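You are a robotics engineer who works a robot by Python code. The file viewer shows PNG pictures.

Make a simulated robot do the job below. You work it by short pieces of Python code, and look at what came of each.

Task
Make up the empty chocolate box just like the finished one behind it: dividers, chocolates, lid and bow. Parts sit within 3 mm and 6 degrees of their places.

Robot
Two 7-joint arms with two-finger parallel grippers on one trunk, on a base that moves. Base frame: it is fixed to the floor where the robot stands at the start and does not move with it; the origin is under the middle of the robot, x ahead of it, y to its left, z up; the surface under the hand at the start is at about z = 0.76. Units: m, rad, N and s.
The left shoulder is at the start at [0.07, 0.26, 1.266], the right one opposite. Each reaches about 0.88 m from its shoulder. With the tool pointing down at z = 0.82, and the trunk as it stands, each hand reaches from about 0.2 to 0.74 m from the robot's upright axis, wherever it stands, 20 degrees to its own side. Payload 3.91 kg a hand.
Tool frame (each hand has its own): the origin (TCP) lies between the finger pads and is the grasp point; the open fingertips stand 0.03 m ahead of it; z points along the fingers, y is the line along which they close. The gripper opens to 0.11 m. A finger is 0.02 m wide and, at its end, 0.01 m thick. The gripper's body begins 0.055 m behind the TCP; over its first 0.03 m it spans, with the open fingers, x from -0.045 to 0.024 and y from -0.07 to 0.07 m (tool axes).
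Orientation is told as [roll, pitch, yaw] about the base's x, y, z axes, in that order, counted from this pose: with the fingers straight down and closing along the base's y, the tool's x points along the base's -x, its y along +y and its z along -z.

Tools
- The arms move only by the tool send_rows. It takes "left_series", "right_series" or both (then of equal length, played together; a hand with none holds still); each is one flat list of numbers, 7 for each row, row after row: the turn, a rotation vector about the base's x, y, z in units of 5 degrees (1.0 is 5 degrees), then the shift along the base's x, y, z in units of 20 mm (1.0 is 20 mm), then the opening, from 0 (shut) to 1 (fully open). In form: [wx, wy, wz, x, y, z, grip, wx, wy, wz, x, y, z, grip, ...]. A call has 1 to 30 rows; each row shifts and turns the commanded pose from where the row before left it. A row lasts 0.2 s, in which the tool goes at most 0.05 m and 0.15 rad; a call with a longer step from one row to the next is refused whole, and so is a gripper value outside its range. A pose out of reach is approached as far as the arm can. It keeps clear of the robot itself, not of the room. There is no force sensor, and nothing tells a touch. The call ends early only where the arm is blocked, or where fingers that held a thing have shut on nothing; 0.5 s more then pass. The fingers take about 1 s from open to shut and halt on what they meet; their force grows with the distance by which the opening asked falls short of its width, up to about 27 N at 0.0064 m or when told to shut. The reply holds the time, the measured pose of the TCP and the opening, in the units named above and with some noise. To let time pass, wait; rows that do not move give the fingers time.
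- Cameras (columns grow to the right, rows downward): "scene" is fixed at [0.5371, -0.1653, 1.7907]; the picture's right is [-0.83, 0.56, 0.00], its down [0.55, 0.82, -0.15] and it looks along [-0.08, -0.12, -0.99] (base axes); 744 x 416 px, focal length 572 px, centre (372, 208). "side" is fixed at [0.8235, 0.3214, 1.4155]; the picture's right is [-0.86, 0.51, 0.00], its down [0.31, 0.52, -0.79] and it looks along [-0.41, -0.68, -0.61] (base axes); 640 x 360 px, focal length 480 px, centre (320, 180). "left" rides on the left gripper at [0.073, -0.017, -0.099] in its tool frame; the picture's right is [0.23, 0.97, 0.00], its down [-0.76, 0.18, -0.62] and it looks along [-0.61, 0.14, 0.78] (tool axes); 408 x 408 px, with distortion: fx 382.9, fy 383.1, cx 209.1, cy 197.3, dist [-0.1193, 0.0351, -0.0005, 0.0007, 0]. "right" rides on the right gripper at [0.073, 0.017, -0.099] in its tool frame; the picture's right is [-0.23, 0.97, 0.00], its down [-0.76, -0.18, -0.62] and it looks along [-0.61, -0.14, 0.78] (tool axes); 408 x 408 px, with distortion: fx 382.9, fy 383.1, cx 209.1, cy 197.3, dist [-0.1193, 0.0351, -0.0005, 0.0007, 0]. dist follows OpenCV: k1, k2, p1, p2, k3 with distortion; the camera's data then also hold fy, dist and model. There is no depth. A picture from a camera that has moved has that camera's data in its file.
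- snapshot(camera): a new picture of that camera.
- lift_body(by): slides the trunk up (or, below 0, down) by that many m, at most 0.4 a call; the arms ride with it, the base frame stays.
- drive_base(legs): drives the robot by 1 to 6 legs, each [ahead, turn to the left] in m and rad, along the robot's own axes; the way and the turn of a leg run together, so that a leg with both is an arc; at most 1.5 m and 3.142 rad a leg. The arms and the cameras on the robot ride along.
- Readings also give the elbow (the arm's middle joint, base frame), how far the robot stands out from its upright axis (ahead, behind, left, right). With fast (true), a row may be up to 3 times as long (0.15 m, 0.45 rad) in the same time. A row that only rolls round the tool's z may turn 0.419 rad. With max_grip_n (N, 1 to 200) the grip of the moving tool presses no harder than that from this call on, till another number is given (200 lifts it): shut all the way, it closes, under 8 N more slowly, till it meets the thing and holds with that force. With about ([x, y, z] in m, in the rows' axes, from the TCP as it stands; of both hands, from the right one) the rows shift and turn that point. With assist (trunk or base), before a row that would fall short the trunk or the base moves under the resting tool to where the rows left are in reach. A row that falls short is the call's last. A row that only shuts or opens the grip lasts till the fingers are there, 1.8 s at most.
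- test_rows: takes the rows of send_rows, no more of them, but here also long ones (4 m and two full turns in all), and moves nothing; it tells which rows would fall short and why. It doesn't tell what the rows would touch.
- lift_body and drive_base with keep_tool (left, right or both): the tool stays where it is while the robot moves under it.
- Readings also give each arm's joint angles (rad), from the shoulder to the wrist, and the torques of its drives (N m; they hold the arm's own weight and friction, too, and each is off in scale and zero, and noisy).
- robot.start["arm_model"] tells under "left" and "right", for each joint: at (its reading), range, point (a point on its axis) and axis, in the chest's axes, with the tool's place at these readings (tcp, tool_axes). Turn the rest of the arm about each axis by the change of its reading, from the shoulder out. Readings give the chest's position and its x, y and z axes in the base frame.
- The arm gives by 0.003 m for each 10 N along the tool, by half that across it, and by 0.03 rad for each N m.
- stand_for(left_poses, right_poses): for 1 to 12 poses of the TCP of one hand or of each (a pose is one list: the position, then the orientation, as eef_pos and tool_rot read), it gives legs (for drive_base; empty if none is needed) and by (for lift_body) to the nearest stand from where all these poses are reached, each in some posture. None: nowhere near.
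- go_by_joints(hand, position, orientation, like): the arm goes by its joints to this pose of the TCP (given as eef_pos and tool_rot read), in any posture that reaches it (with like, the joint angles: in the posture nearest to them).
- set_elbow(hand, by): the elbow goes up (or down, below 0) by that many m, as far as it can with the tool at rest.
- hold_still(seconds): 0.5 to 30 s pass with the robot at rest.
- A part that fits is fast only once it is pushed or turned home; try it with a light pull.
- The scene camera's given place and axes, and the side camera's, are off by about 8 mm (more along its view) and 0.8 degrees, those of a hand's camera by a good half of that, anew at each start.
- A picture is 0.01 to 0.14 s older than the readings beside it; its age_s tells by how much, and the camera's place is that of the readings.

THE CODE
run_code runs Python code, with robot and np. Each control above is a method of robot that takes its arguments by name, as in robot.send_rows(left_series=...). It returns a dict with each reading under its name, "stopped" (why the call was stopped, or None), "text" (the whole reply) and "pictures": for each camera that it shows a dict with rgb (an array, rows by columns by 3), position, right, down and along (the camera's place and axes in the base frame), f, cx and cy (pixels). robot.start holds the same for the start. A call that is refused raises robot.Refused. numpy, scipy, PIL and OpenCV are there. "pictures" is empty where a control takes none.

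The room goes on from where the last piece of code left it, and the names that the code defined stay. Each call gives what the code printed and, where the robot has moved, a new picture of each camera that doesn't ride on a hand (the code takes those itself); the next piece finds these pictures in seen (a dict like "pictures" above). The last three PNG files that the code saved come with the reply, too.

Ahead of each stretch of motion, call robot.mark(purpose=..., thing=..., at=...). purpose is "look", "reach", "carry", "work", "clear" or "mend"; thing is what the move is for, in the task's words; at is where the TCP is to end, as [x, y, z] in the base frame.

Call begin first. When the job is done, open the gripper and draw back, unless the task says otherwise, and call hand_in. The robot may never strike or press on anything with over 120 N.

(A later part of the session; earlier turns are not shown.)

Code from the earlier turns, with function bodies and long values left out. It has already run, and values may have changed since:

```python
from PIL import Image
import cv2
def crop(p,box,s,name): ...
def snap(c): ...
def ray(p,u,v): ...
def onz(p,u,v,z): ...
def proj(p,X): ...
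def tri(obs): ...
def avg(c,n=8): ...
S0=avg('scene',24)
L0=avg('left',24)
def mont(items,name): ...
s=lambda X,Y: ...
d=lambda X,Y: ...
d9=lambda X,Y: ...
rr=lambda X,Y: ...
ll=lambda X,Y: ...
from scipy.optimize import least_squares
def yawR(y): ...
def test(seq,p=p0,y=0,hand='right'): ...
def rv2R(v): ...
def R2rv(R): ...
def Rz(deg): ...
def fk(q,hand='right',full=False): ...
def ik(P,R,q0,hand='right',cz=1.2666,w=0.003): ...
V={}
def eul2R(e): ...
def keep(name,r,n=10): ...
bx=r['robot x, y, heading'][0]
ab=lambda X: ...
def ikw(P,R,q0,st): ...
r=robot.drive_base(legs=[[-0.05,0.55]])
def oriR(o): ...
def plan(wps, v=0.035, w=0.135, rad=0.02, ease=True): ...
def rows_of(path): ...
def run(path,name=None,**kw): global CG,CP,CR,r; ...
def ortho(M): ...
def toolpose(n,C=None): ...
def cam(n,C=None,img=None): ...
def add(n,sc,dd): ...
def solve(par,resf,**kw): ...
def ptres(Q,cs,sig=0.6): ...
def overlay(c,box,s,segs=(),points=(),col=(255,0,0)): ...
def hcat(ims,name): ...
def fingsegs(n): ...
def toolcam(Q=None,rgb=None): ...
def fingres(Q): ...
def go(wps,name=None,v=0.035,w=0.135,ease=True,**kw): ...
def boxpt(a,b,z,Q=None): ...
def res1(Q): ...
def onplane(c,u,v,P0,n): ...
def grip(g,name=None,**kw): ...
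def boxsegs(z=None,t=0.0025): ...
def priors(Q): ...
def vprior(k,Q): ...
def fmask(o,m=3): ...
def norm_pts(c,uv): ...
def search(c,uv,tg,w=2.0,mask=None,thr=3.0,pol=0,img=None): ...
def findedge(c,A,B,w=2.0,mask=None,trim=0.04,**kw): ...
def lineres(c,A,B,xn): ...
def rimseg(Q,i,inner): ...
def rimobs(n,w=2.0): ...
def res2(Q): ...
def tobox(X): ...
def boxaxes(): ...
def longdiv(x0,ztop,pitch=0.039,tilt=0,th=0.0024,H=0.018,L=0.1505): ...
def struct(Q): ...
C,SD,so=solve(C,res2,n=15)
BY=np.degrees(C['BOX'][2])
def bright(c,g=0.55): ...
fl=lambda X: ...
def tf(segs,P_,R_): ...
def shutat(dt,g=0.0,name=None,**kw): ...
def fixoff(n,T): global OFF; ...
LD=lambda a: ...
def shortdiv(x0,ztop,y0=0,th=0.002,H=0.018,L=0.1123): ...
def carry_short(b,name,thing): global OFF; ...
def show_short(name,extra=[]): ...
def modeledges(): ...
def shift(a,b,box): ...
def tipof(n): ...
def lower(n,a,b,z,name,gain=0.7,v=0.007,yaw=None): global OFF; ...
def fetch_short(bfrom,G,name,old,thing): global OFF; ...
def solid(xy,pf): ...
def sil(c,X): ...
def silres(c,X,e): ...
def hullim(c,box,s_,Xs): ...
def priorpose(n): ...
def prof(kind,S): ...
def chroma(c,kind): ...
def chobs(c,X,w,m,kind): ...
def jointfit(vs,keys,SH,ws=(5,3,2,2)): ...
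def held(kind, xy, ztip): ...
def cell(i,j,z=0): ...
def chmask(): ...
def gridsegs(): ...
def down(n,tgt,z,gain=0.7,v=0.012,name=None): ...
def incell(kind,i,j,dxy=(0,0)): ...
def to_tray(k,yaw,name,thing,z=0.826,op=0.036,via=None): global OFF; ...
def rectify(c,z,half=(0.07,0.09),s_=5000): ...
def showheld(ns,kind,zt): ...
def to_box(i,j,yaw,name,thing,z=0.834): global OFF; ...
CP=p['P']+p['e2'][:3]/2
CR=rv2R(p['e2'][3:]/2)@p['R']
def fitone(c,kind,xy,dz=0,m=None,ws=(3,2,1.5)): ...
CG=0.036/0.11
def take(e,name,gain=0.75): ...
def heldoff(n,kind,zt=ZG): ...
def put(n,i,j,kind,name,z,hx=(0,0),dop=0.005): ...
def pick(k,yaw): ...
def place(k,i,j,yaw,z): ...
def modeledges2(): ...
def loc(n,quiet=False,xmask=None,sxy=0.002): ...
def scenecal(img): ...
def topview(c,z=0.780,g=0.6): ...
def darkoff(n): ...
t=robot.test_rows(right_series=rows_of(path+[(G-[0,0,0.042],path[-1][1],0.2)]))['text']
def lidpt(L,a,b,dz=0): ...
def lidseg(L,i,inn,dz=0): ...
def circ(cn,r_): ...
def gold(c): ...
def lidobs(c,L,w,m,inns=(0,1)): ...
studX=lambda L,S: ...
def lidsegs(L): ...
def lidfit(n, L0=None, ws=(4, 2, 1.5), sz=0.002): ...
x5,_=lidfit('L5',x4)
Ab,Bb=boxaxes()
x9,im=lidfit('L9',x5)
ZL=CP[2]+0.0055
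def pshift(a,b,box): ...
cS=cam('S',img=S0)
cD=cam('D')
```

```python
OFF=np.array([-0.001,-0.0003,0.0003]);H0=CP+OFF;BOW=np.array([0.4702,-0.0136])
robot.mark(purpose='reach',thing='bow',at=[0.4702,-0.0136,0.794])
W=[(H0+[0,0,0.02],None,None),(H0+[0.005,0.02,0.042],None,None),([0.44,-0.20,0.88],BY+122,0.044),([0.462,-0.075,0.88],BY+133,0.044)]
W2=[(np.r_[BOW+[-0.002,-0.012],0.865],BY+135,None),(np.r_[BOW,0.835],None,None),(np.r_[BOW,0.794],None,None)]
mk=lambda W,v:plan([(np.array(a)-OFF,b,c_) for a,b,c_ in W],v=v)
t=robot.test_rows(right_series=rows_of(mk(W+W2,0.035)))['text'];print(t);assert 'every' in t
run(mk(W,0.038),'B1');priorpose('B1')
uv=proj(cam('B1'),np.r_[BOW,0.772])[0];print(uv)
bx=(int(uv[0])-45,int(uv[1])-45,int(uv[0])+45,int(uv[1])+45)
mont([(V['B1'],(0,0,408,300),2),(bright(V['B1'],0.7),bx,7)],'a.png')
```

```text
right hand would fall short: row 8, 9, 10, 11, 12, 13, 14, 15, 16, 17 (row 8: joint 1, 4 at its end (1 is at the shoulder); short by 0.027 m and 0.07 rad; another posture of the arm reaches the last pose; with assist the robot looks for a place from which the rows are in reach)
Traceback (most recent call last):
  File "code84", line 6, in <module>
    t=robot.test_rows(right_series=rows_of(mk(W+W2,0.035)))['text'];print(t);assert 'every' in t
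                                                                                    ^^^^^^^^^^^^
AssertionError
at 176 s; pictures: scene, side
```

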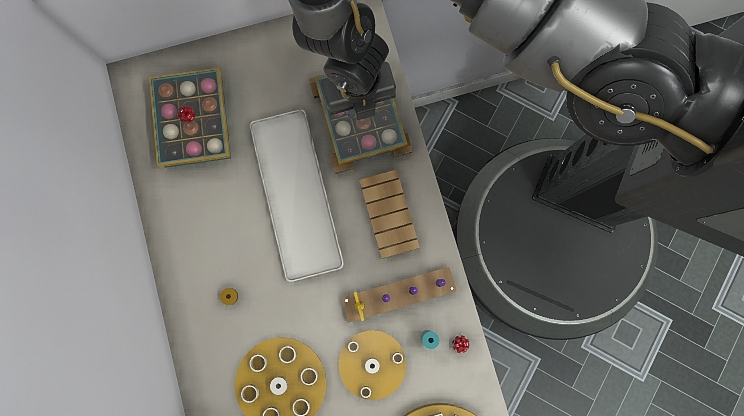

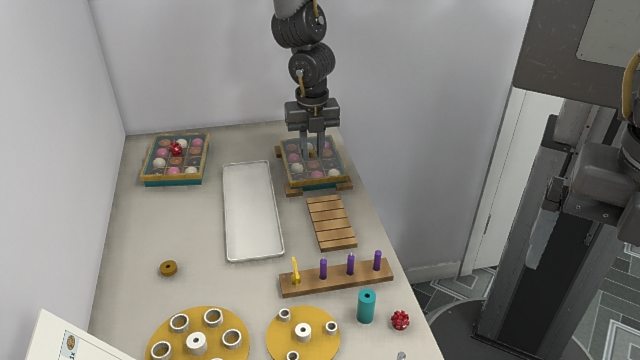

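```python
print('star',tri([(cS,*s(915,1025)[1:]),(cD,*d(697,592)[1:])]))
def tst(W):
    rows=[];P_,R_=CP,CR
    for a,b,c_ in W:
        P2=np.array(a)-OFF;R2=R_ if b is None else oriR(b);rows+=[*(np.degrees(R2rv(R2@R_.T))/5),*((P2-P_)/0.02),0.4];P_,R_=P2,R2
    return robot.test_rows(right_series=[float(x) for x in rows])['text']
for xm in(0.47,0.49,0.51,0.53):
    W=[(H0+[0,0,0.02],None,None),(H0+[0.012,0.02,0.038],None,None),([xm-0.02,-0.30,0.872],BY+110,0.036),([xm,-0.19,0.878],BY+122,0.044),([(xm+0.47)/2,-0.08,0.878],BY+133,0.044)]
    W2=[(np.r_[BOW+[0.003,-0.012],0.865],BY+135,None),(np.r_[BOW,0.835],None,None),(np.r_[BOW,0.794],None,None)]
    print(xm,tst(W+W2+[(np.r_[BOW,0.86],None,None)]+[(np.array(a)+[0,0,0.006],b,c_) for a,b,c_ in W[::-1]]))
```

```text
star (array([ 0.5772, -0.1674,  0.8302]), [0.0005369056947027357, 0.0005369056947029187])
0.47 every row is in reach
0.49 every row is in reach
0.51 every row is in reach
0.53 every row is in reach
at 176 s; pictures: scene, side
```

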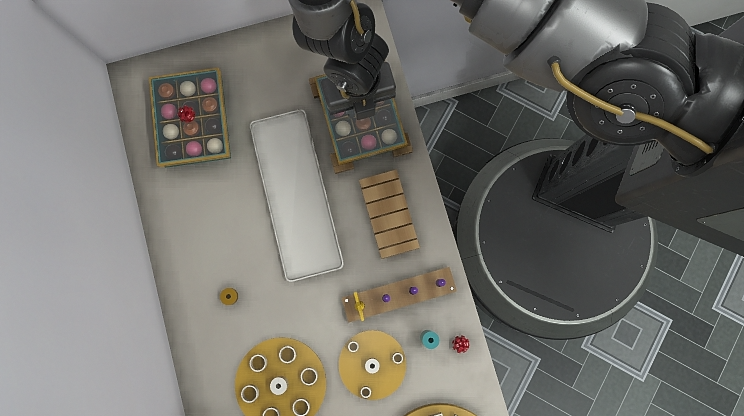

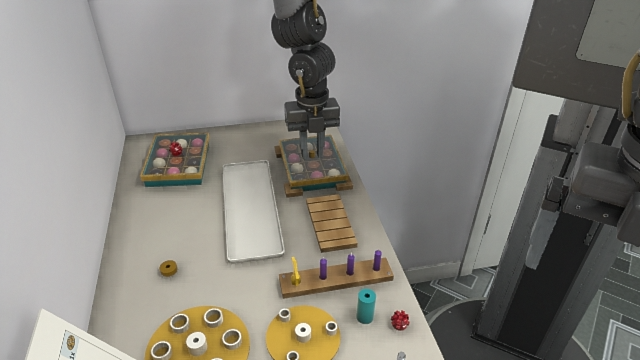

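```python
xm=0.49
W=[(H0+[0,0,0.02],None,None),(H0+[0.012,0.02,0.038],None,None),([xm-0.025,-0.30,0.872],BY+110,0.036),([xm,-0.19,0.878],BY+122,0.044),([0.483,-0.075,0.878],BY+133,0.044)]
t=robot.test_rows(right_series=rows_of(mk(W+W2,0.035)))['text'];print(t);assert 'every' in t
run(mk(W,0.038),'B1');priorpose('B1')
uv=proj(cam('B1'),np.r_[BOW,0.772])[0];print(uv)
bx=(int(uv[0])-45,int(uv[1])-45,int(uv[0])+45,int(uv[1])+45)
mont([(V['B1'],(0,0,408,300),2),(bright(V['B1'],0.7),bx,7)],'a.png')
```

```text
every row is in reach
t=178.6 n=13 pos=[ 0.4809 -0.0768  0.8774] err=[-3.1 -2.1 -0.3] rot=[ 0.3 -3.1 -3.2] open=0.0439 elb_b=-0.06 q=[ 1.36  0.81 -1.85  2.31 -1.35 -0.4   1.61] cz=1.2664
   tq=[22.83, 3.24, 4.15, 1.34, -0.02, 0.07, 0.0]
[200.7259 166.1869]
at 179 s; pictures: scene, side, a.png
```

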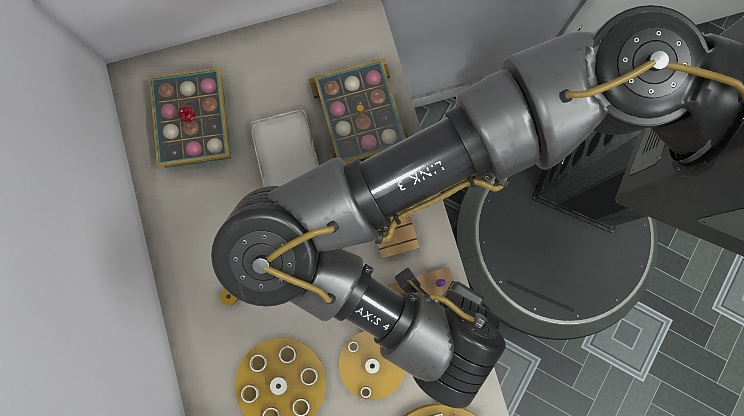

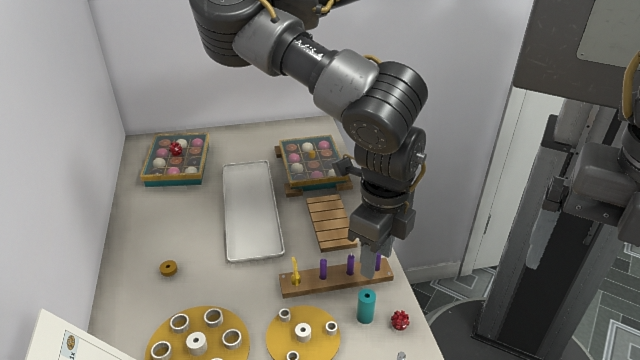

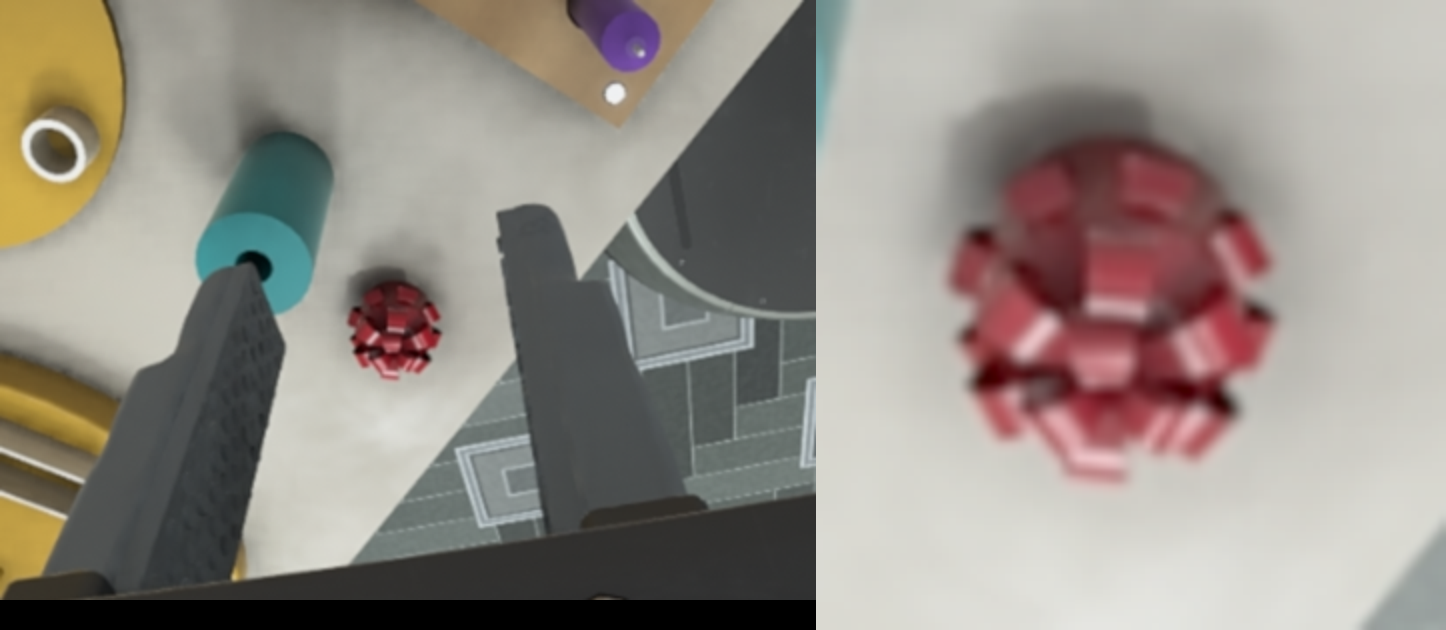

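```python
BOW=onz(cam('B1'),197.5,165.3,0.7715)[:2];print(BOW)
go([(np.r_[BOW+[0.003,-0.014],0.866],BY+135,None),(np.r_[BOW,0.85],None,None),(np.r_[BOW,0.826],None,None)],'B2',v=0.03);priorpose('B2')
uv=proj(cam('B2'),np.r_[BOW,0.772])[0];print(uv)
bx=(int(uv[0])-50,int(uv[1])-50,int(uv[0])+50,int(uv[1])+50);print(bx)
mont([(V['B2'],(0,0,408,300),1.5),(bright(V['B2'],0.7),bx,8)],'a.png')
```

```text
[ 0.4723 -0.0135]
t=180.1 n=5 pos=[ 0.4711 -0.0128  0.8254] err=[-2.2  0.4 -0.3] rot=[-0.9 -2.7 -2.1] open=0.0439 elb_b=0.01 q=[ 1.34  0.59 -1.98  2.1  -1.19 -0.44  1.57] cz=1.2662
   tq=[25.69, 1.97, 3.93, 1.65, 0.07, 0.12, 0.14]
[194.9446 111.0472]
(144, 61, 244, 161)
at 180 s; pictures: scene, side, a.png
```

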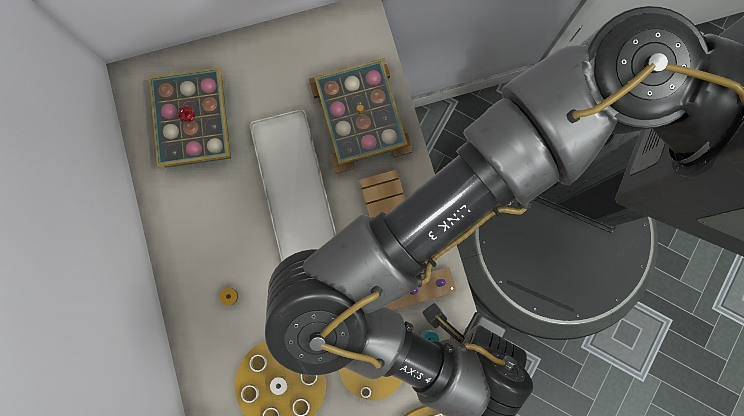

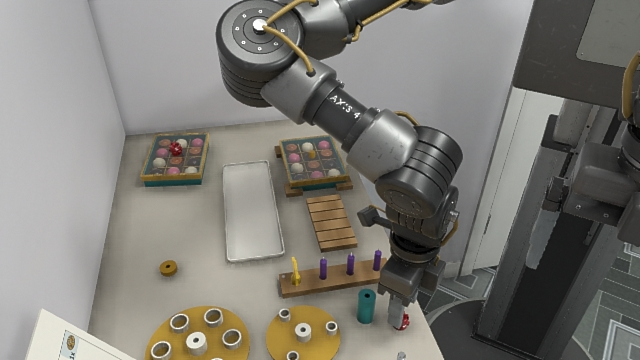

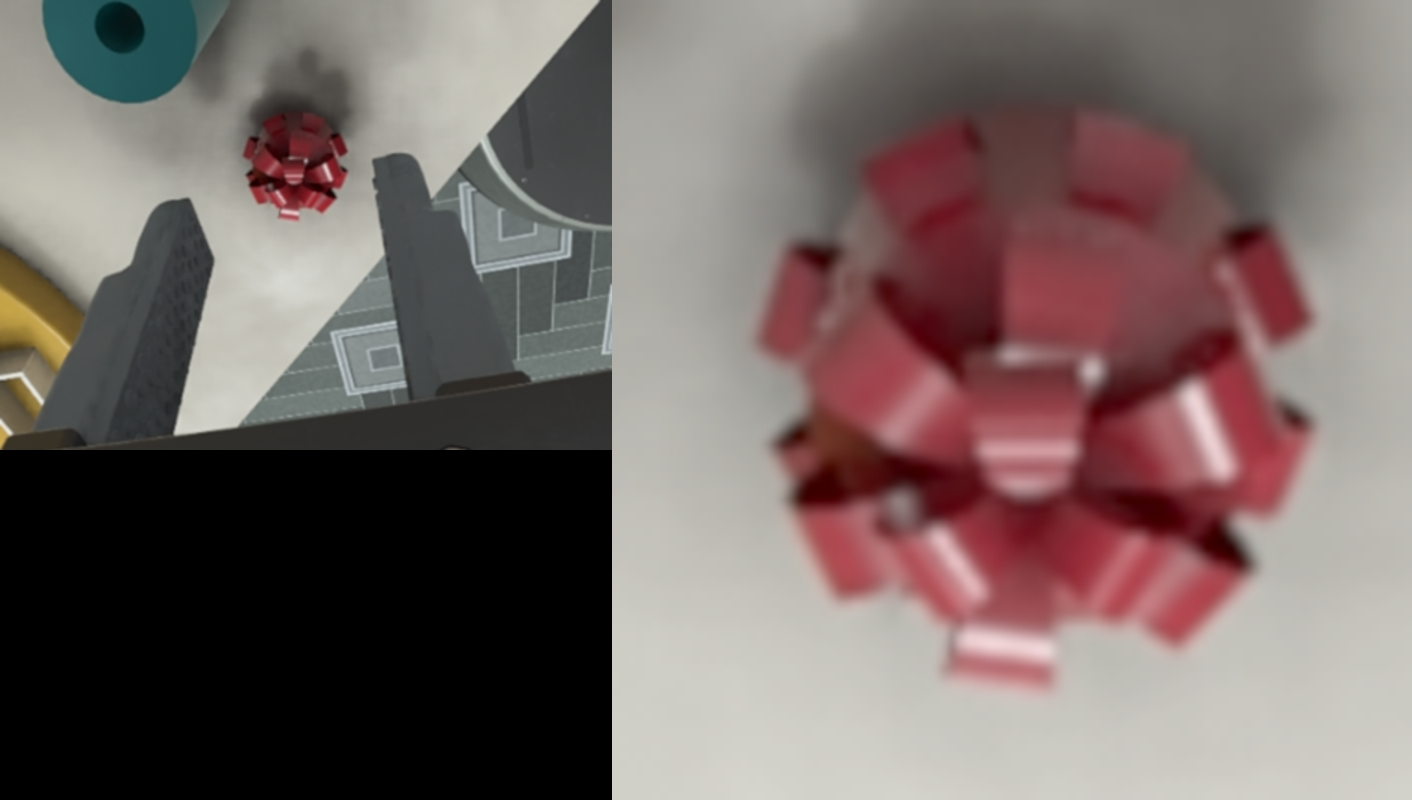

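```python
b2=lambda X,Y:(cam('B2'),144+(X-612)/8,61+Y/8)
b1=lambda X,Y:(cam('B1'),155+(X-816)/7,121+Y/7)
pp={'U far':((1002,683),(1095,480)),'U fr':((1215,605),(1216,432)),'U fl':((815,550),(987,412)),'L l':((778,295),(960,260)),'L r':((1290,275),(1257,240)),'top':((1028,450),(1102,362)),'L nr':((1132,160),(1160,186)),'L nl':((925,165),(1038,190))}
for k,(a,b) in pp.items():print(k,*tri([b2(*a),b1(*b)]))
def ring(P_,z,n):
    X=np.array([onz(*b2(*p),z)[:2] for p in P_]);so=least_squares(lambda x:np.linalg.norm(X-x[:2],axis=1)-x[2],np.r_[BOW,0.015]);c_=so.x
    an=np.degrees(np.arctan2(X[:,1]-c_[1],X[:,0]-c_[0]));print(z,c_,np.round(an),np.round(an%(360/n)))
for z in(0.776,0.780):ring([(1002,683),(1215,605),(815,550),(840,350),(1262,385),(1065,250)],z,6)
for z in(0.766,0.770):ring([(920,140),(1135,130),(778,295),(1290,275),(795,470),(1295,470)],z,8)
print(tipof('B2'))
ims=[]
for n,img in[('v0',None),('v1',None),('v2',None),('S',S0),('D',None)]:
    c=cam(n,img=img);X=np.array([0.6396,-0.6149,0.8073]);dv=X-c['position'];dv/=np.linalg.norm(dv);rt=np.cross(dv,[0,0,1.]);rt/=np.linalg.norm(rt);dn=np.cross(dv,rt)
    g=np.linspace(-0.02,0.02,280);uv=(proj(c,(X+g[None,:,None]*rt+g[:,None,None]*dn).reshape(-1,3))-0.5).reshape(280,280,2).astype(np.float32)
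    ims.append(cv2.remap(bright(c,0.7)['rgb'],uv[...,0],uv[...,1],cv2.INTER_LANCZOS4));print(n,'heading',round(np.degrees(np.arctan2(dv[1],dv[0]))),'off vertical',round(np.degrees(np.arccos(-dv[2]))))
def bowview(c,X):
    dv=X-c['position'];dv/=np.linalg.norm(dv);rt=np.cross(dv,[0,0,1.]);rt/=np.linalg.norm(rt);dn=np.cross(dv,rt)
    g=np.linspace(-0.02,0.02,280);uv=(proj(c,(X+g[None,:,None]*rt+g[:,None,None]*dn).reshape(-1,3))-0.5).reshape(280,280,2).astype(np.float32)
    print('heading',round(np.degrees(np.arctan2(dv[1],dv[0]))),'off vertical',round(np.degrees(np.arccos(-dv[2]))))
    return cv2.remap(bright(c,0.7)['rgb'],uv[...,0],uv[...,1],cv2.INTER_LANCZOS4)
Xb=np.r_[BOW,0.772];ims2=[bowview(cam('B1'),Xb),bowview(cam('B2'),Xb),bowview(L0,onz(L0,224,26,0.772)),bowview(cS,np.array([0.4702,-0.0136,0.7706])),bowview(cD,np.array([0.4702,-0.0136,0.7706]))]
Image.fromarray(np.vstack([np.hstack(ims),np.hstack(ims2)])).save('a.png')
```

```text
U far [ 0.471  -0.0024  0.7822] [0.0005806346683701408, 0.0005806346683700989]
U fr [ 0.4614 -0.0096  0.7821] [0.0006497206858866458, 0.0006497206858865401]
U fl [ 0.4817 -0.0071  0.7811] [0.00042359921145210873, 0.0004235992114520802]
L l [ 0.4862 -0.016   0.7712] [0.00044178634402621876, 0.00044178634402627606]
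L r [ 0.4608 -0.024   0.7726] [0.000502444411690245, 0.0005024444116902909]
top [ 0.4729 -0.0176  0.7857] [0.000652477265835305, 0.0006524772658354289]
L nr [ 0.4703 -0.0286  0.7739] [0.00055057136371186, 0.0005505713637118493]
L nl [ 0.4804 -0.0252  0.7723] [0.0006688152124272605, 0.0006688152124272703]
0.776 [ 0.4707 -0.0114  0.0125] [  94.  154.   34.  -22. -142.  -84.] [34. 34. 34. 38. 38. 36.]
0.78 [ 0.4711 -0.0135  0.0122] [  94.  154.   34.  -22. -142.  -84.] [34. 34. 34. 38. 38. 36.]
0.766 [ 0.471  -0.0122  0.015 ] [ -52.  -96.   -6. -142.   35.  172.] [38. 39. 39. 38. 35. 37.]
0.77 [ 0.4713 -0.014   0.0146] [ -52.  -96.   -6. -142.   35.  172.] [38. 39. 39. 38. 35. 37.]
[ 0.4723 -0.0129  0.7959]
v0 heading -28 off vertical 42
v1 heading -37 off vertical 36
v2 heading -23 off vertical 36
S heading -78 off vertical 25
D heading -101 off vertical 57
heading 98 off vertical 34
heading 98 off vertical 26
heading 21 off vertical 14
heading 114 off vertical 10
heading -136 off vertical 37
at 180 s; pictures: a.png
```

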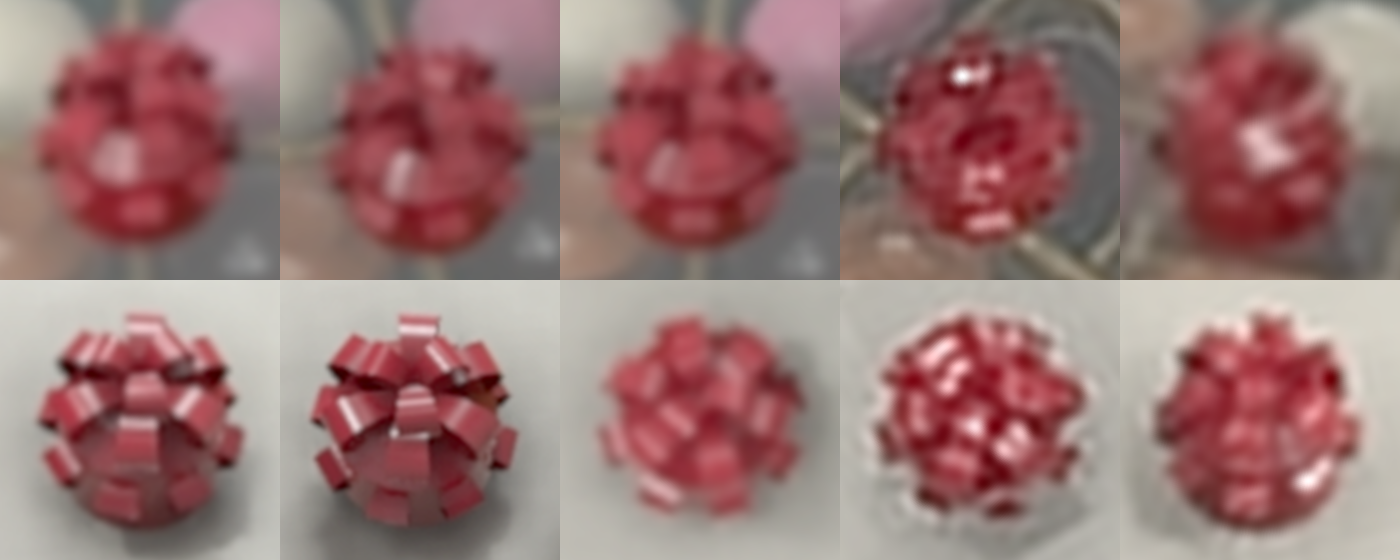

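```python
X=CP+0.75*np.array([-0.0011,-0.0009,0])
run(plan([(X-[0,0,0.010],126.0,None),(np.r_[X[:2],0.7938],127.0,None)],v=0.012),'B3');priorpose('B3')
tc=toolcam(rgb=V['B3']['rgb'])
def bowsegs(x,y,zb): # zb: tool z of the bow's base
    return circ(np.array([x,y,zb]),0.0125)+circ(np.array([x,y,zb-0.0215]),0.0122)+circ(np.array([x,y,zb-0.011]),0.0147)
hcat([overlay(bright(tc,0.7),(130,90,260,215),5,bowsegs(0,0,0.0345)),overlay(bright(tc,0.7),(130,90,260,215),6)],'a.png')
```

```text
t=181.4 n=5 pos=[ 0.4709 -0.0143  0.7945] err=[-1.5 -0.4  0.7] rot=[-2.8  0.4  1.4] open=0.0439 elb_b=0.01 q=[ 1.27  0.58 -2.    2.02 -1.13 -0.48  1.3 ] cz=1.2661
   tq=[25.91, 2.44, 3.97, 1.89, 0.11, 0.11, 0.0]
at 181 s; pictures: scene, side, a.png
```

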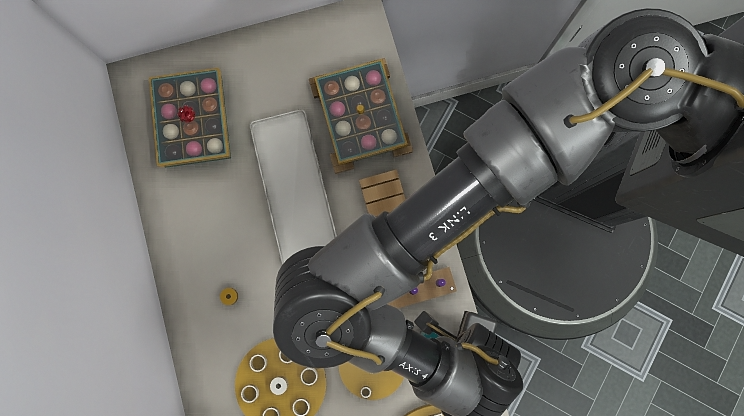

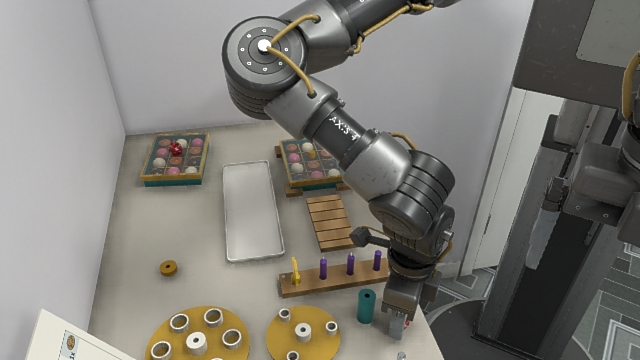

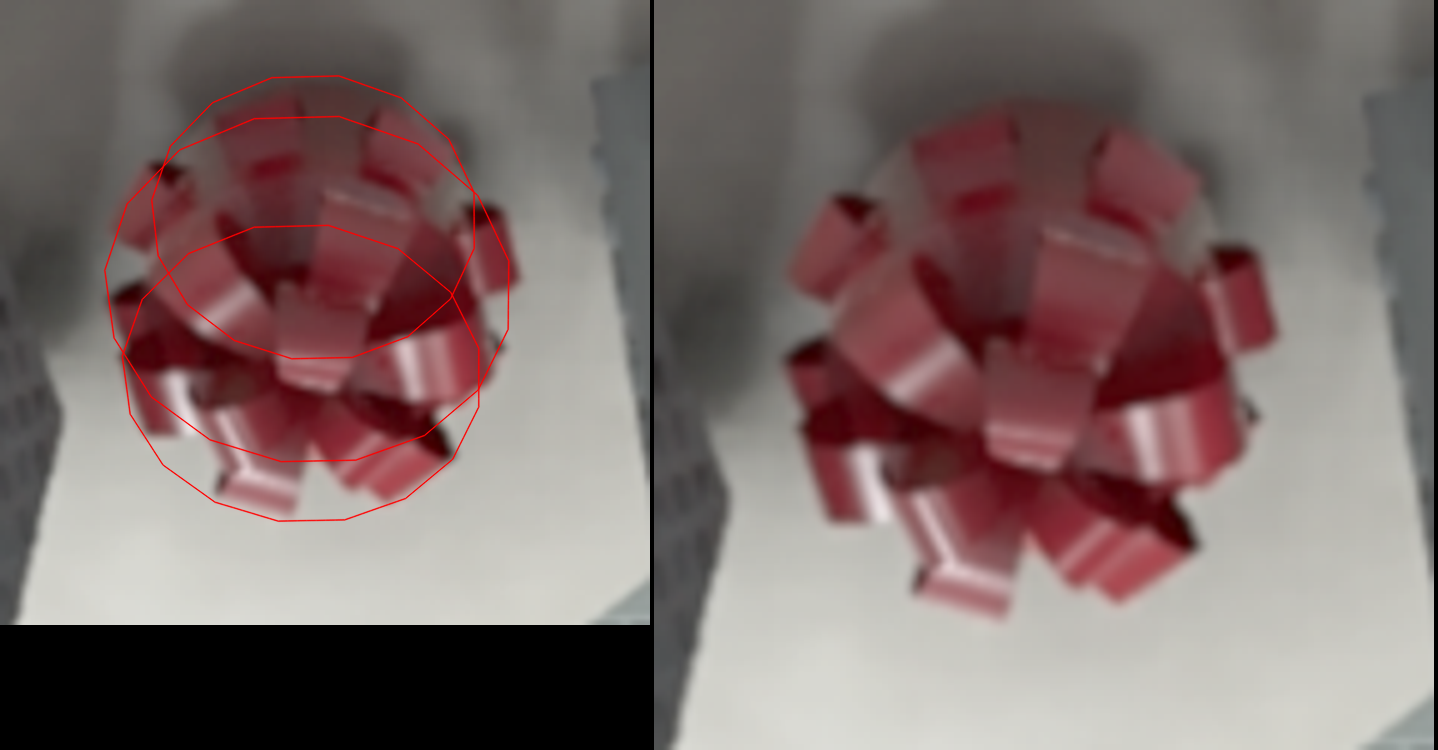

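```python
grip(0.0,'B4',max_grip_n=22);assert 0.02<r['right_opening']<0.033
robot.mark(purpose='carry',thing='bow',at=fl(boxpt(0,0,0.827)))
run(plan([(CP+[0,0,0.03],None,None)],v=0.02),'B5')
hcat([overlay(bright(toolcam(rgb=V['B4']['rgb']),0.7),(140,95,245,205),5),overlay(bright(toolcam(rgb=V['B5']['rgb']),0.7),(140,95,245,205),8)],'a.png')
```

```text
t=182.5 n=1 pos=[ 0.4708 -0.0147  0.7942] err=[-1.6 -0.8  0.4] rot=[-2.8  0.4  1.4] open=0.0266 elb_b=0.01 q=[ 1.27  0.58 -2.    2.02 -1.13 -0.48  1.29] cz=1.2662
   tq=[25.01, 2.81, 3.93, 1.97, 0.13, 0.18, -0.01]
t=183.5 n=3 pos=[ 0.4703 -0.0143  0.8234] err=[-2.1 -0.4 -0.4] rot=[-2.8  0.4  1.4] open=0.0266 elb_b=0.01 q=[ 1.34  0.58 -2.    2.1  -1.17 -0.44  1.38] cz=1.2663
   tq=[26.46, 1.63, 4.35, 1.96, -0.11, 0.22, 0.09]
at 184 s; pictures: scene, side, a.png
```

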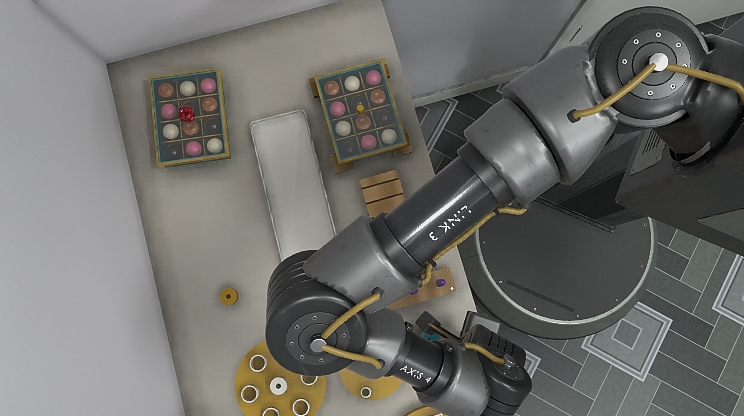

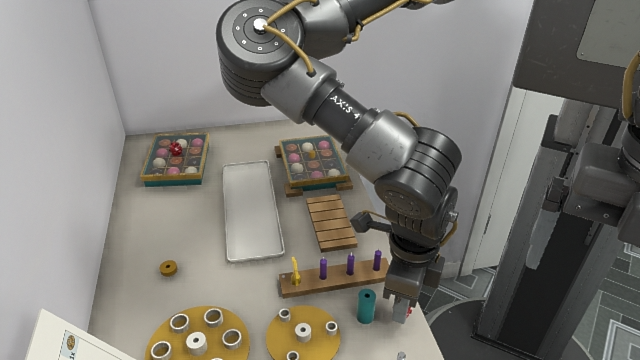

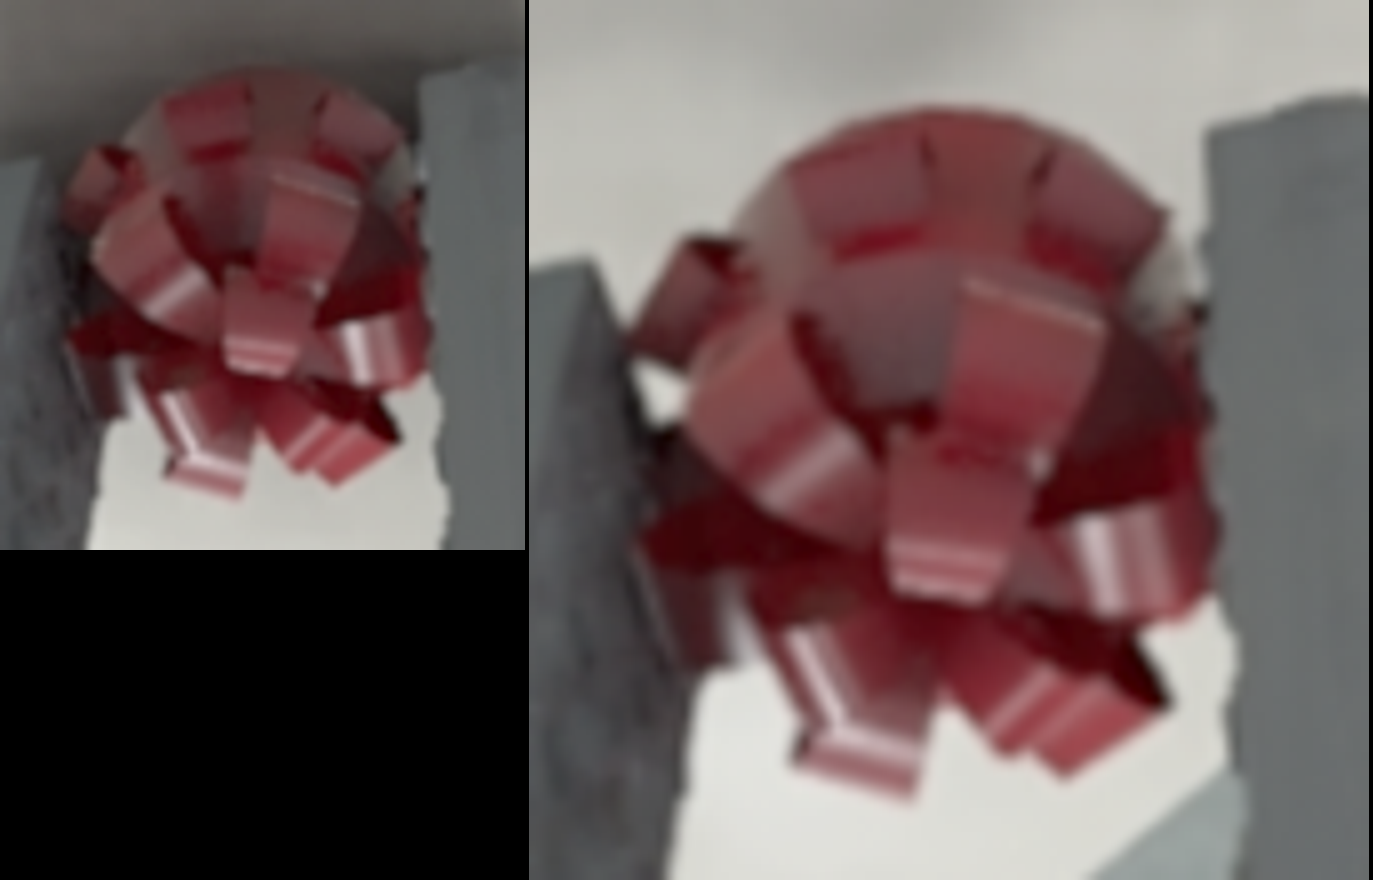

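```python
tc=toolcam(rgb=V['B5']['rgb']);b5=lambda X,Y:(tc,140+(X-529)/8,95+Y/8)
an=np.radians(np.linspace(-45,75,30));Xc=np.c_[0.0123*np.cos(an),0.0123*np.sin(an),np.full(30,0.0345)];uv=proj(tc,Xc);tg=np.gradient(uv,axis=0)
e=search(tc,uv,tg,4,None,img=tc['rgb'][...,1].astype(float))
for z in(0.032,0.0335,0.035):
    X=np.array([onz(tc,u,v,z)[:2] for u,v in e]);so=least_squares(lambda x:(np.linalg.norm(X-x[:2],axis=1)-x[2])*1e4,[0,0,0.012],loss='cauchy');print('base',z,so.x*1000,np.median(np.abs(so.fun))/10)
for z in(0.011,0.0125,0.014):
    X=np.array([onz(*b5(*p),z)[:2] for p in[(853,780),(1118,742),(665,610),(728,360),(1035,300)]]);so=least_squares(lambda x:np.linalg.norm(X-x[:2],axis=1)-x[2],[0,0,0.012]);print('upper',z,so.x*1000,np.round(np.degrees(np.arctan2(X[:,1]-so.x[1],X[:,0]-so.x[0]))))
priorpose('B4')
b3=lambda X,Y:(cam('B3'),130+(X-654)/6,90+Y/6)
for a,b,c_ in[((1055,690),(1127,483),(1008,618)),((1180,650),(1198,460),(1117,603)),((840,600),(1002,440),(830,523))]:
    X,er=tri([b2(*a),b1(*b),b3(*c_)]);P_,R_=toolpose('B3');print(X,np.round(R_.T@(X-P_)*1000,1),np.round(np.array(er)*1000,1))
OFF=np.array([-0.0012,-0.0008,0.0002]);H0=CP+OFF;T=boxpt(0,0.0006,0.846)
W=[(np.r_[H0[:2],0.86],None,None),(np.r_[H0[:2]+[0.003,-0.02],0.882],None,None),([0.487,-0.11,0.886],115,None),([0.49,-0.19,0.884],105,None),([0.462,-0.30,0.876],90,None),(T+[0.010,0.02,0.02],BY+92,None),(T+[0,0,0.007],BY+90,None),(T,None,None)]
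path=mk(W,0.036);t=robot.test_rows(right_series=rows_of(path))['text'];print(t,len(path))
```

```text
base 0.032 [ 0.5217  0.3573 11.6534] 0.01844815449289234
base 0.0335 [-0.2944  0.0919 11.7913] 0.018671954875563654
base 0.035 [-1.1105 -0.1734 11.9292] 0.018895870823231777
upper 0.011 [ 2.0257  1.1377 12.3761] [-147.  156.  -91.  -29.   31.]
upper 0.0125 [ 1.0685  0.8307 12.5519] [-147.  156.  -91.  -29.   31.]
upper 0.014 [ 0.1112  0.5236 12.7277] [-147.  156.  -91.  -29.   31.]
[ 0.4681 -0.003   0.7824] [-10.7  -3.6  12.1] [0.5 0.7 0.5]
[ 0.4624 -0.0066  0.782 ] [-11.3   3.1  12.5] [0.6 0.6 0.4]
[ 0.48   -0.0052  0.782 ] [ -1.8 -11.7  12.4] [0.4 0.5 0.2]
every row is in reach 16
at 184 s; pictures: scene, side
```

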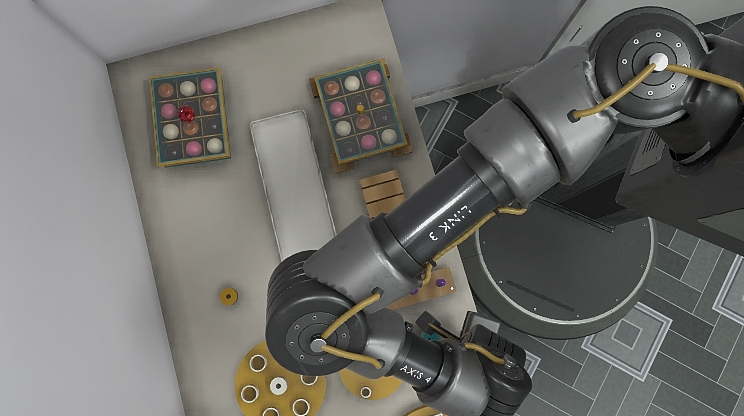

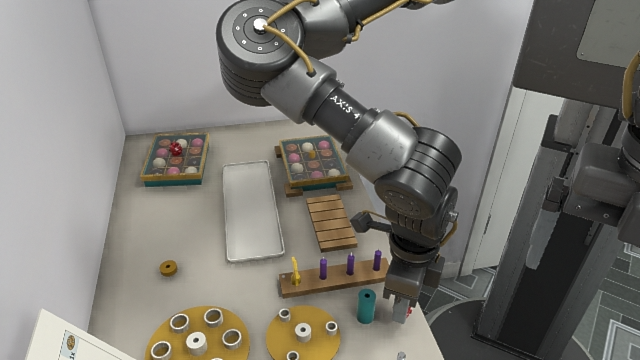

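```python
run(path,'B6')
def bmask():
    M=np.zeros((408,408),np.uint8);cv2.circle(M,(192,148),54,1,-1);return M
loc('B6',xmask=bmask());print('bow shift in hand px',pshift(V['B5'],V['B6'],(170,120,215,175)))
hcat([overlay(bright(cam('B6'),0.8),(0,0,408,300),2.5,gridsegs())],'a.png')
D6=avg('side',16);mont([(D6,(285,120,345,175),12)],'b.png')
```

```text
t=187.2 n=16 pos=[ 0.3819 -0.4483  0.8464] err=[-1.6 -0.8  0.6] rot=[ 1.9 -0.6 -1.8] open=0.0266 elb_b=-0.46 q=[ 1.4   2.1  -2.29  2.2  -0.76 -0.39  0.78] cz=1.2657
   tq=[-6.29, 4.07, 2.46, 1.18, -0.09, 0.1, 0.07]
B6 tip in box [  0.6   1.4 815.4] yaw rel 89.90 true-cmd [-0.4 -0.3 -0.4  2.   0.1 -1.7] inliers 252 / 304
bow shift in hand px [ 0.0838 -0.447 ]
at 187 s; pictures: scene, side, a.png, b.png
```

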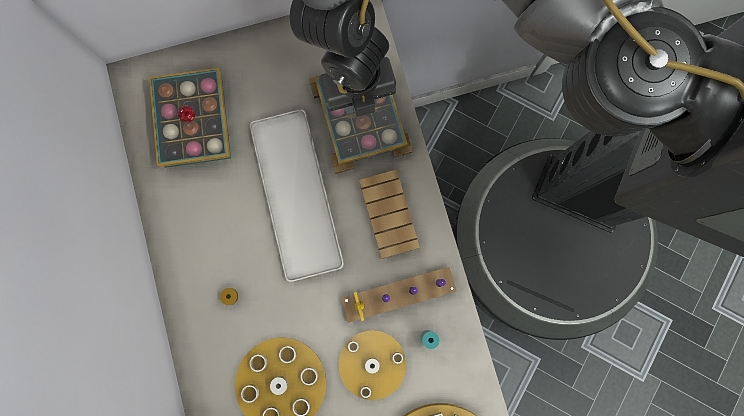

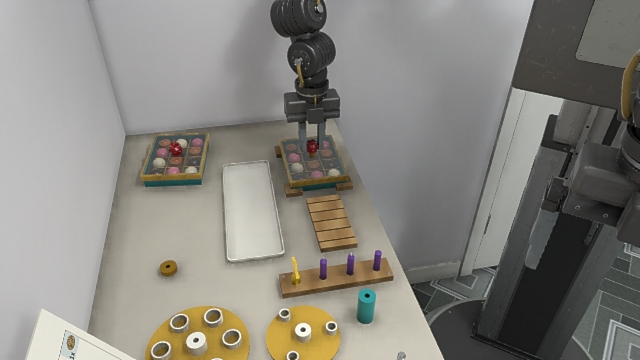

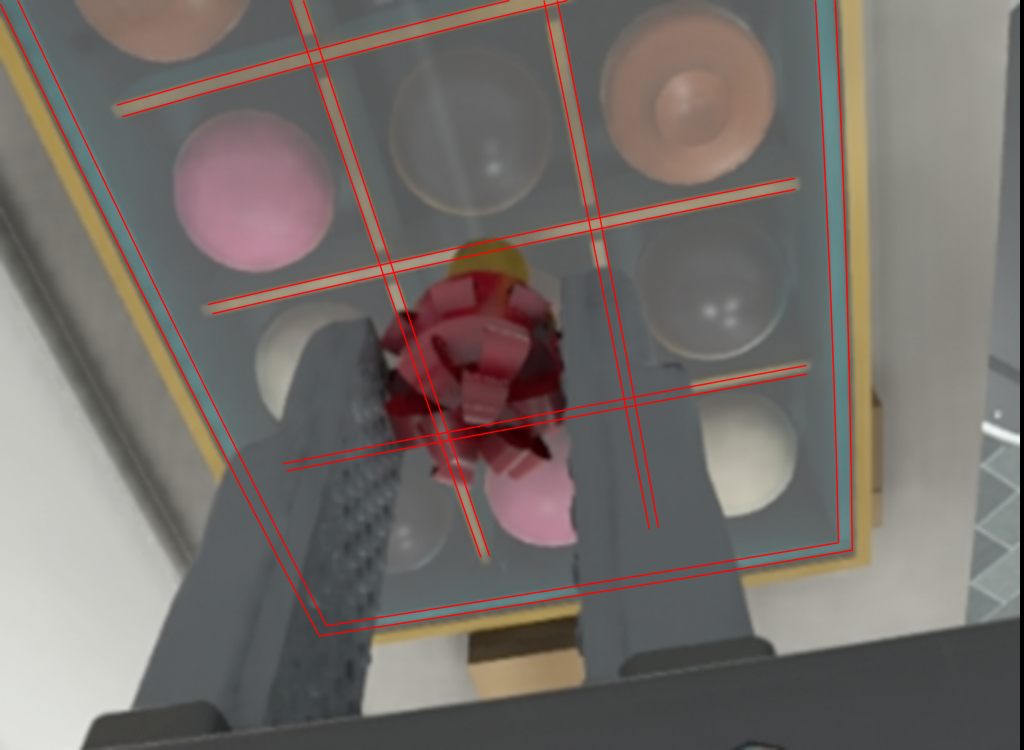

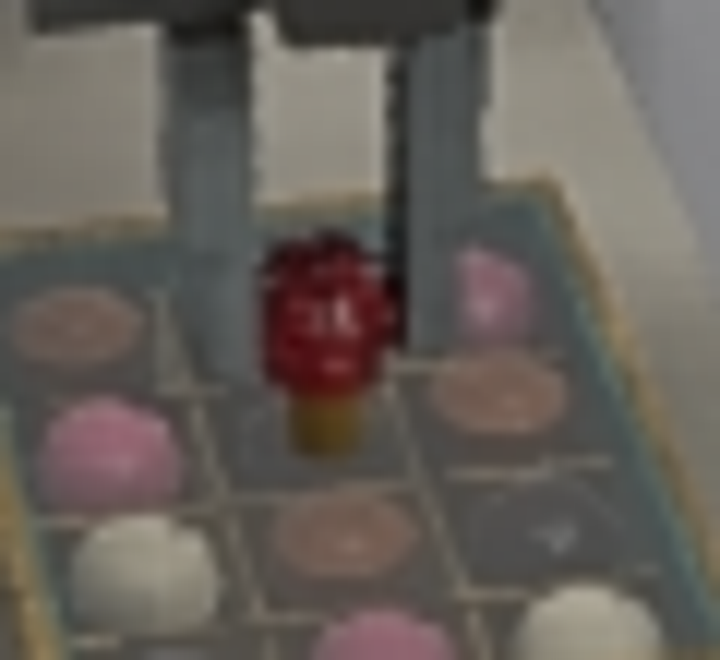

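```python
q0=np.array(r['right_joint angles']);Rc=np.array(r['chest axes']).T;pc=np.array(r['chest position'])
P0_,R0_=fk(q0);el=lambda q:ab(pc+Rc@fk(q,full=True)[2][3])
print(ab(np.array(r['right_elbow'])),el(q0))
q=q0.copy();z0=el(q0)[2]
for dz in(0.01,0.02,0.04,0.06,0.08):
    q=least_squares(lambda x:np.r_[fk(x)[0]-P0_,0.3*R2rv(fk(x)[1]@R0_.T),el(x)[2]-z0-dz],q).x;print(dz,np.round(q,2),el(q))
```

```text
[ 0.4337 -0.46    1.2732] [ 0.4356 -0.461   1.275 ]
0.01 [ 1.32  2.07 -2.28  2.2  -0.69 -0.39  0.79] [ 0.4472 -0.4553  1.285 ]
0.02 [ 1.24  2.03 -2.26  2.21 -0.62 -0.38  0.8 ] [ 0.4601 -0.4481  1.295 ]
0.04 [ 1.    1.96 -2.18  2.21 -0.44 -0.38  0.81] [ 0.4917 -0.4272  1.315 ]
0.06 [ 0.35  1.85 -1.83  2.21 -0.11 -0.37  0.85] [ 0.549  -0.3763  1.335 ]
0.08 [ 0.06  1.87 -1.63  2.22  0.   -0.35  0.86] [ 0.5656 -0.3549  1.3466]
at 187 s; pictures: none, as the robot has not moved
```

```python
r=robot.set_elbow(hand='right',by=0.035);print(r['stopped'],r['time'],np.array(r['right_eef_pos'])-CP,ab(np.array(r['right_elbow'])),r['right_joint angles'],[l for l in r['text'].split('\n') if l.split(':')[0] not in r])
p=keep('B7',r);p['CP']=CP.copy();p['CR']=CR.copy();loc('B7',xmask=bmask())
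def studfit(n):
    c=cam(n);t=C['BOX'][2]-np.pi/2+np.radians(np.linspace(-75,45,24));ctr=boxpt(0,0.0008,0.7917)
    uv=proj(c,ctr+0.0068*np.c_[np.cos(t),np.sin(t),0*t]);im=c['rgb'].astype(float);e=search(c,uv,np.gradient(uv,axis=0),3,None,img=im[...,2])
    X=np.array([onz(c,u,v,0.7925)[:2] for u,v in e]);so=least_squares(lambda x:(np.linalg.norm(X-x,axis=1)-0.0065)*1e4,ctr[:2],loss='cauchy');print('stud in box',tobox(np.r_[so.x,0]),len(e))
studfit('B6');studfit('B7')
```

```text
None 188.3 [-0.0014 -0.0003  0.0006] [ 0.4839 -0.4331  1.3088] [1.072, 1.974, -2.211, 2.206, -0.492, -0.379, 0.812] []
B7 tip in box [  0.5   1.9 815.3] yaw rel 89.90 true-cmd [-0.3  0.2 -0.5  1.5  0.4 -1.7] inliers 236 / 304
stud in box [-0.3 -0.1  0. ] 24
stud in box [-0.3 -0.1  0. ] 24
at 188 s; pictures: scene, side
```

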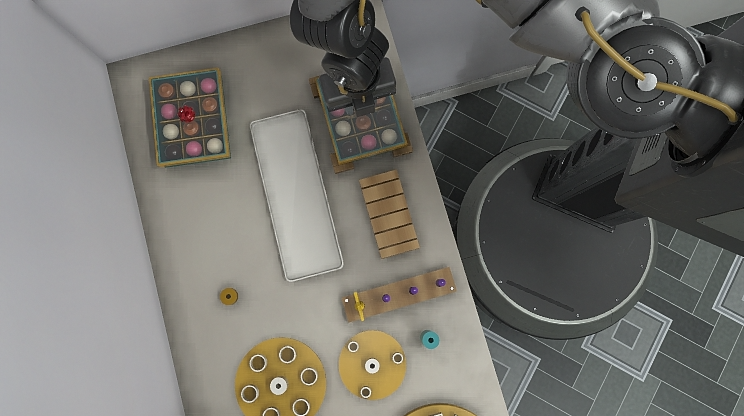

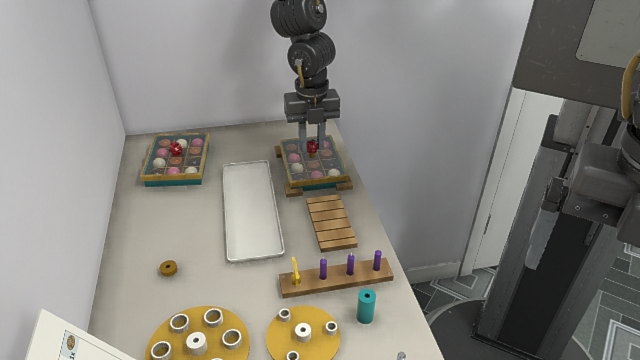

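```python
tgt=boxpt(-0.0002,0.0,0);e=tgt-tipof('B7');e[2]=0
run(plan([(CP+0.75*e-[0,0,0.0045],None,None)],v=0.003,ease=False),'B8');loc('B8',xmask=bmask())
e=tgt-tipof('B8');e[2]=0;print(e*1000);assert np.linalg.norm(e)<0.0012
X=CP+0.5*e
robot.mark(purpose='work',thing='bow',at=fl(boxpt(0,0,0.8265)))
run([(X-[0,0,dz],CR.copy(),CG) for dz in(0.0015,0.0035,0.006,0.008)],'B9');V['B9']['touch']=True
loc('B9',xmask=bmask());print('bow shift in hand px',pshift(V['B7'],V['B9'],(170,120,215,175)))
```

```text
t=188.9 n=2 pos=[ 0.3804 -0.4493  0.8418] err=[-2.2 -0.6  0.5] rot=[ 1.9 -0.6  0.2] open=0.0266 elb_b=-0.43 q=[ 1.08  1.97 -2.24  2.19 -0.47 -0.38  0.8 ] cz=1.266
   tq=[-3.65, 10.52, 1.19, 0.93, 0.07, 0.07, 0.02]
B8 tip in box [ -0.7  -0.3 810.9] yaw rel 89.96 true-cmd [-1.3 -0.3 -0.4  1.3 -0.3 -0.7] inliers 226 / 300
[0.6056 0.1136 0.    ]
t=190.0 n=4 pos=[ 0.3796 -0.4494  0.8335] err=[-3.3 -0.8  0.2] rot=[ 0.9 -0.3 -1.8] open=0.0266 elb_b=-0.43 q=[ 1.09  1.95 -2.27  2.18 -0.44 -0.38  0.79] cz=1.266
   tq=[-3.6, 9.67, 1.18, 0.81, 0.08, 0.13, 0.04]
B9 tip in box [ -0.1  -1.  803.7] yaw rel 89.94 true-cmd [-1.2 -1.1  0.4 -0.  -0.7 -1.1] inliers 224 / 299
bow shift in hand px [0.0182 0.167 ]
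at 190 s; pictures: scene, side
```

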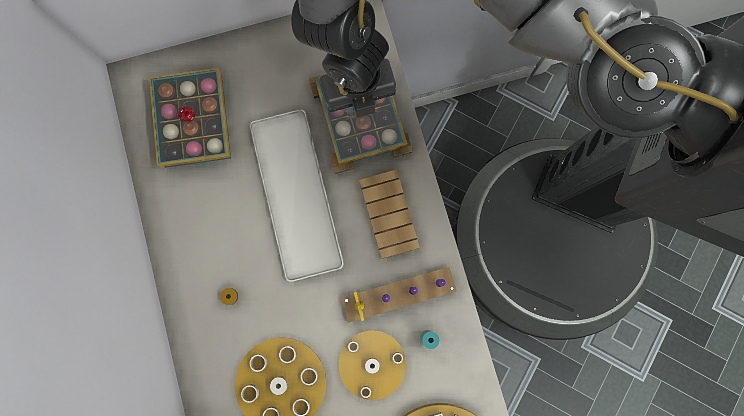

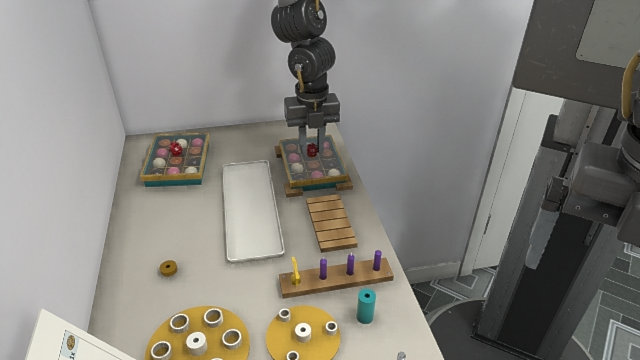

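```python
X=CP+0.0004*Bb
run([(X-[0,0,dz],CR.copy(),CG) for dz in(0.0025,0.005,0.0075,0.0098)],'B10');V['B10']['touch']=True
loc('B10',xmask=bmask());print('bow shift in hand px',pshift(V['B7'],V['B10'],(170,120,215,175)))
D10=avg('side',16);mont([(bright(V['B10'],0.8),(100,60,290,230),3.5),(D10,(290,125,335,170),10),(D10,(155,125,200,170),10)],'a.png')
```

```text
t=191.1 n=4 pos=[ 0.3816 -0.4488  0.8272] err=[-1.4 -0.5  3.7] rot=[ 0.3 -2.2 -1.8] open=0.0266 elb_b=-0.43 q=[ 1.09  1.92 -2.3   2.16 -0.42 -0.39  0.79] cz=1.2663
   tq=[-4.17, 7.19, 0.39, 0.71, 0.19, 0.42, 0.04]
B10 tip in box [ -0.3   0.3 797.1] yaw rel 89.94 true-cmd [-1.1 -0.2  3.6 -0.6 -1.1 -1.1] inliers 223 / 301
bow shift in hand px [0.0463 0.3051]
at 191 s; pictures: scene, side, a.png
```

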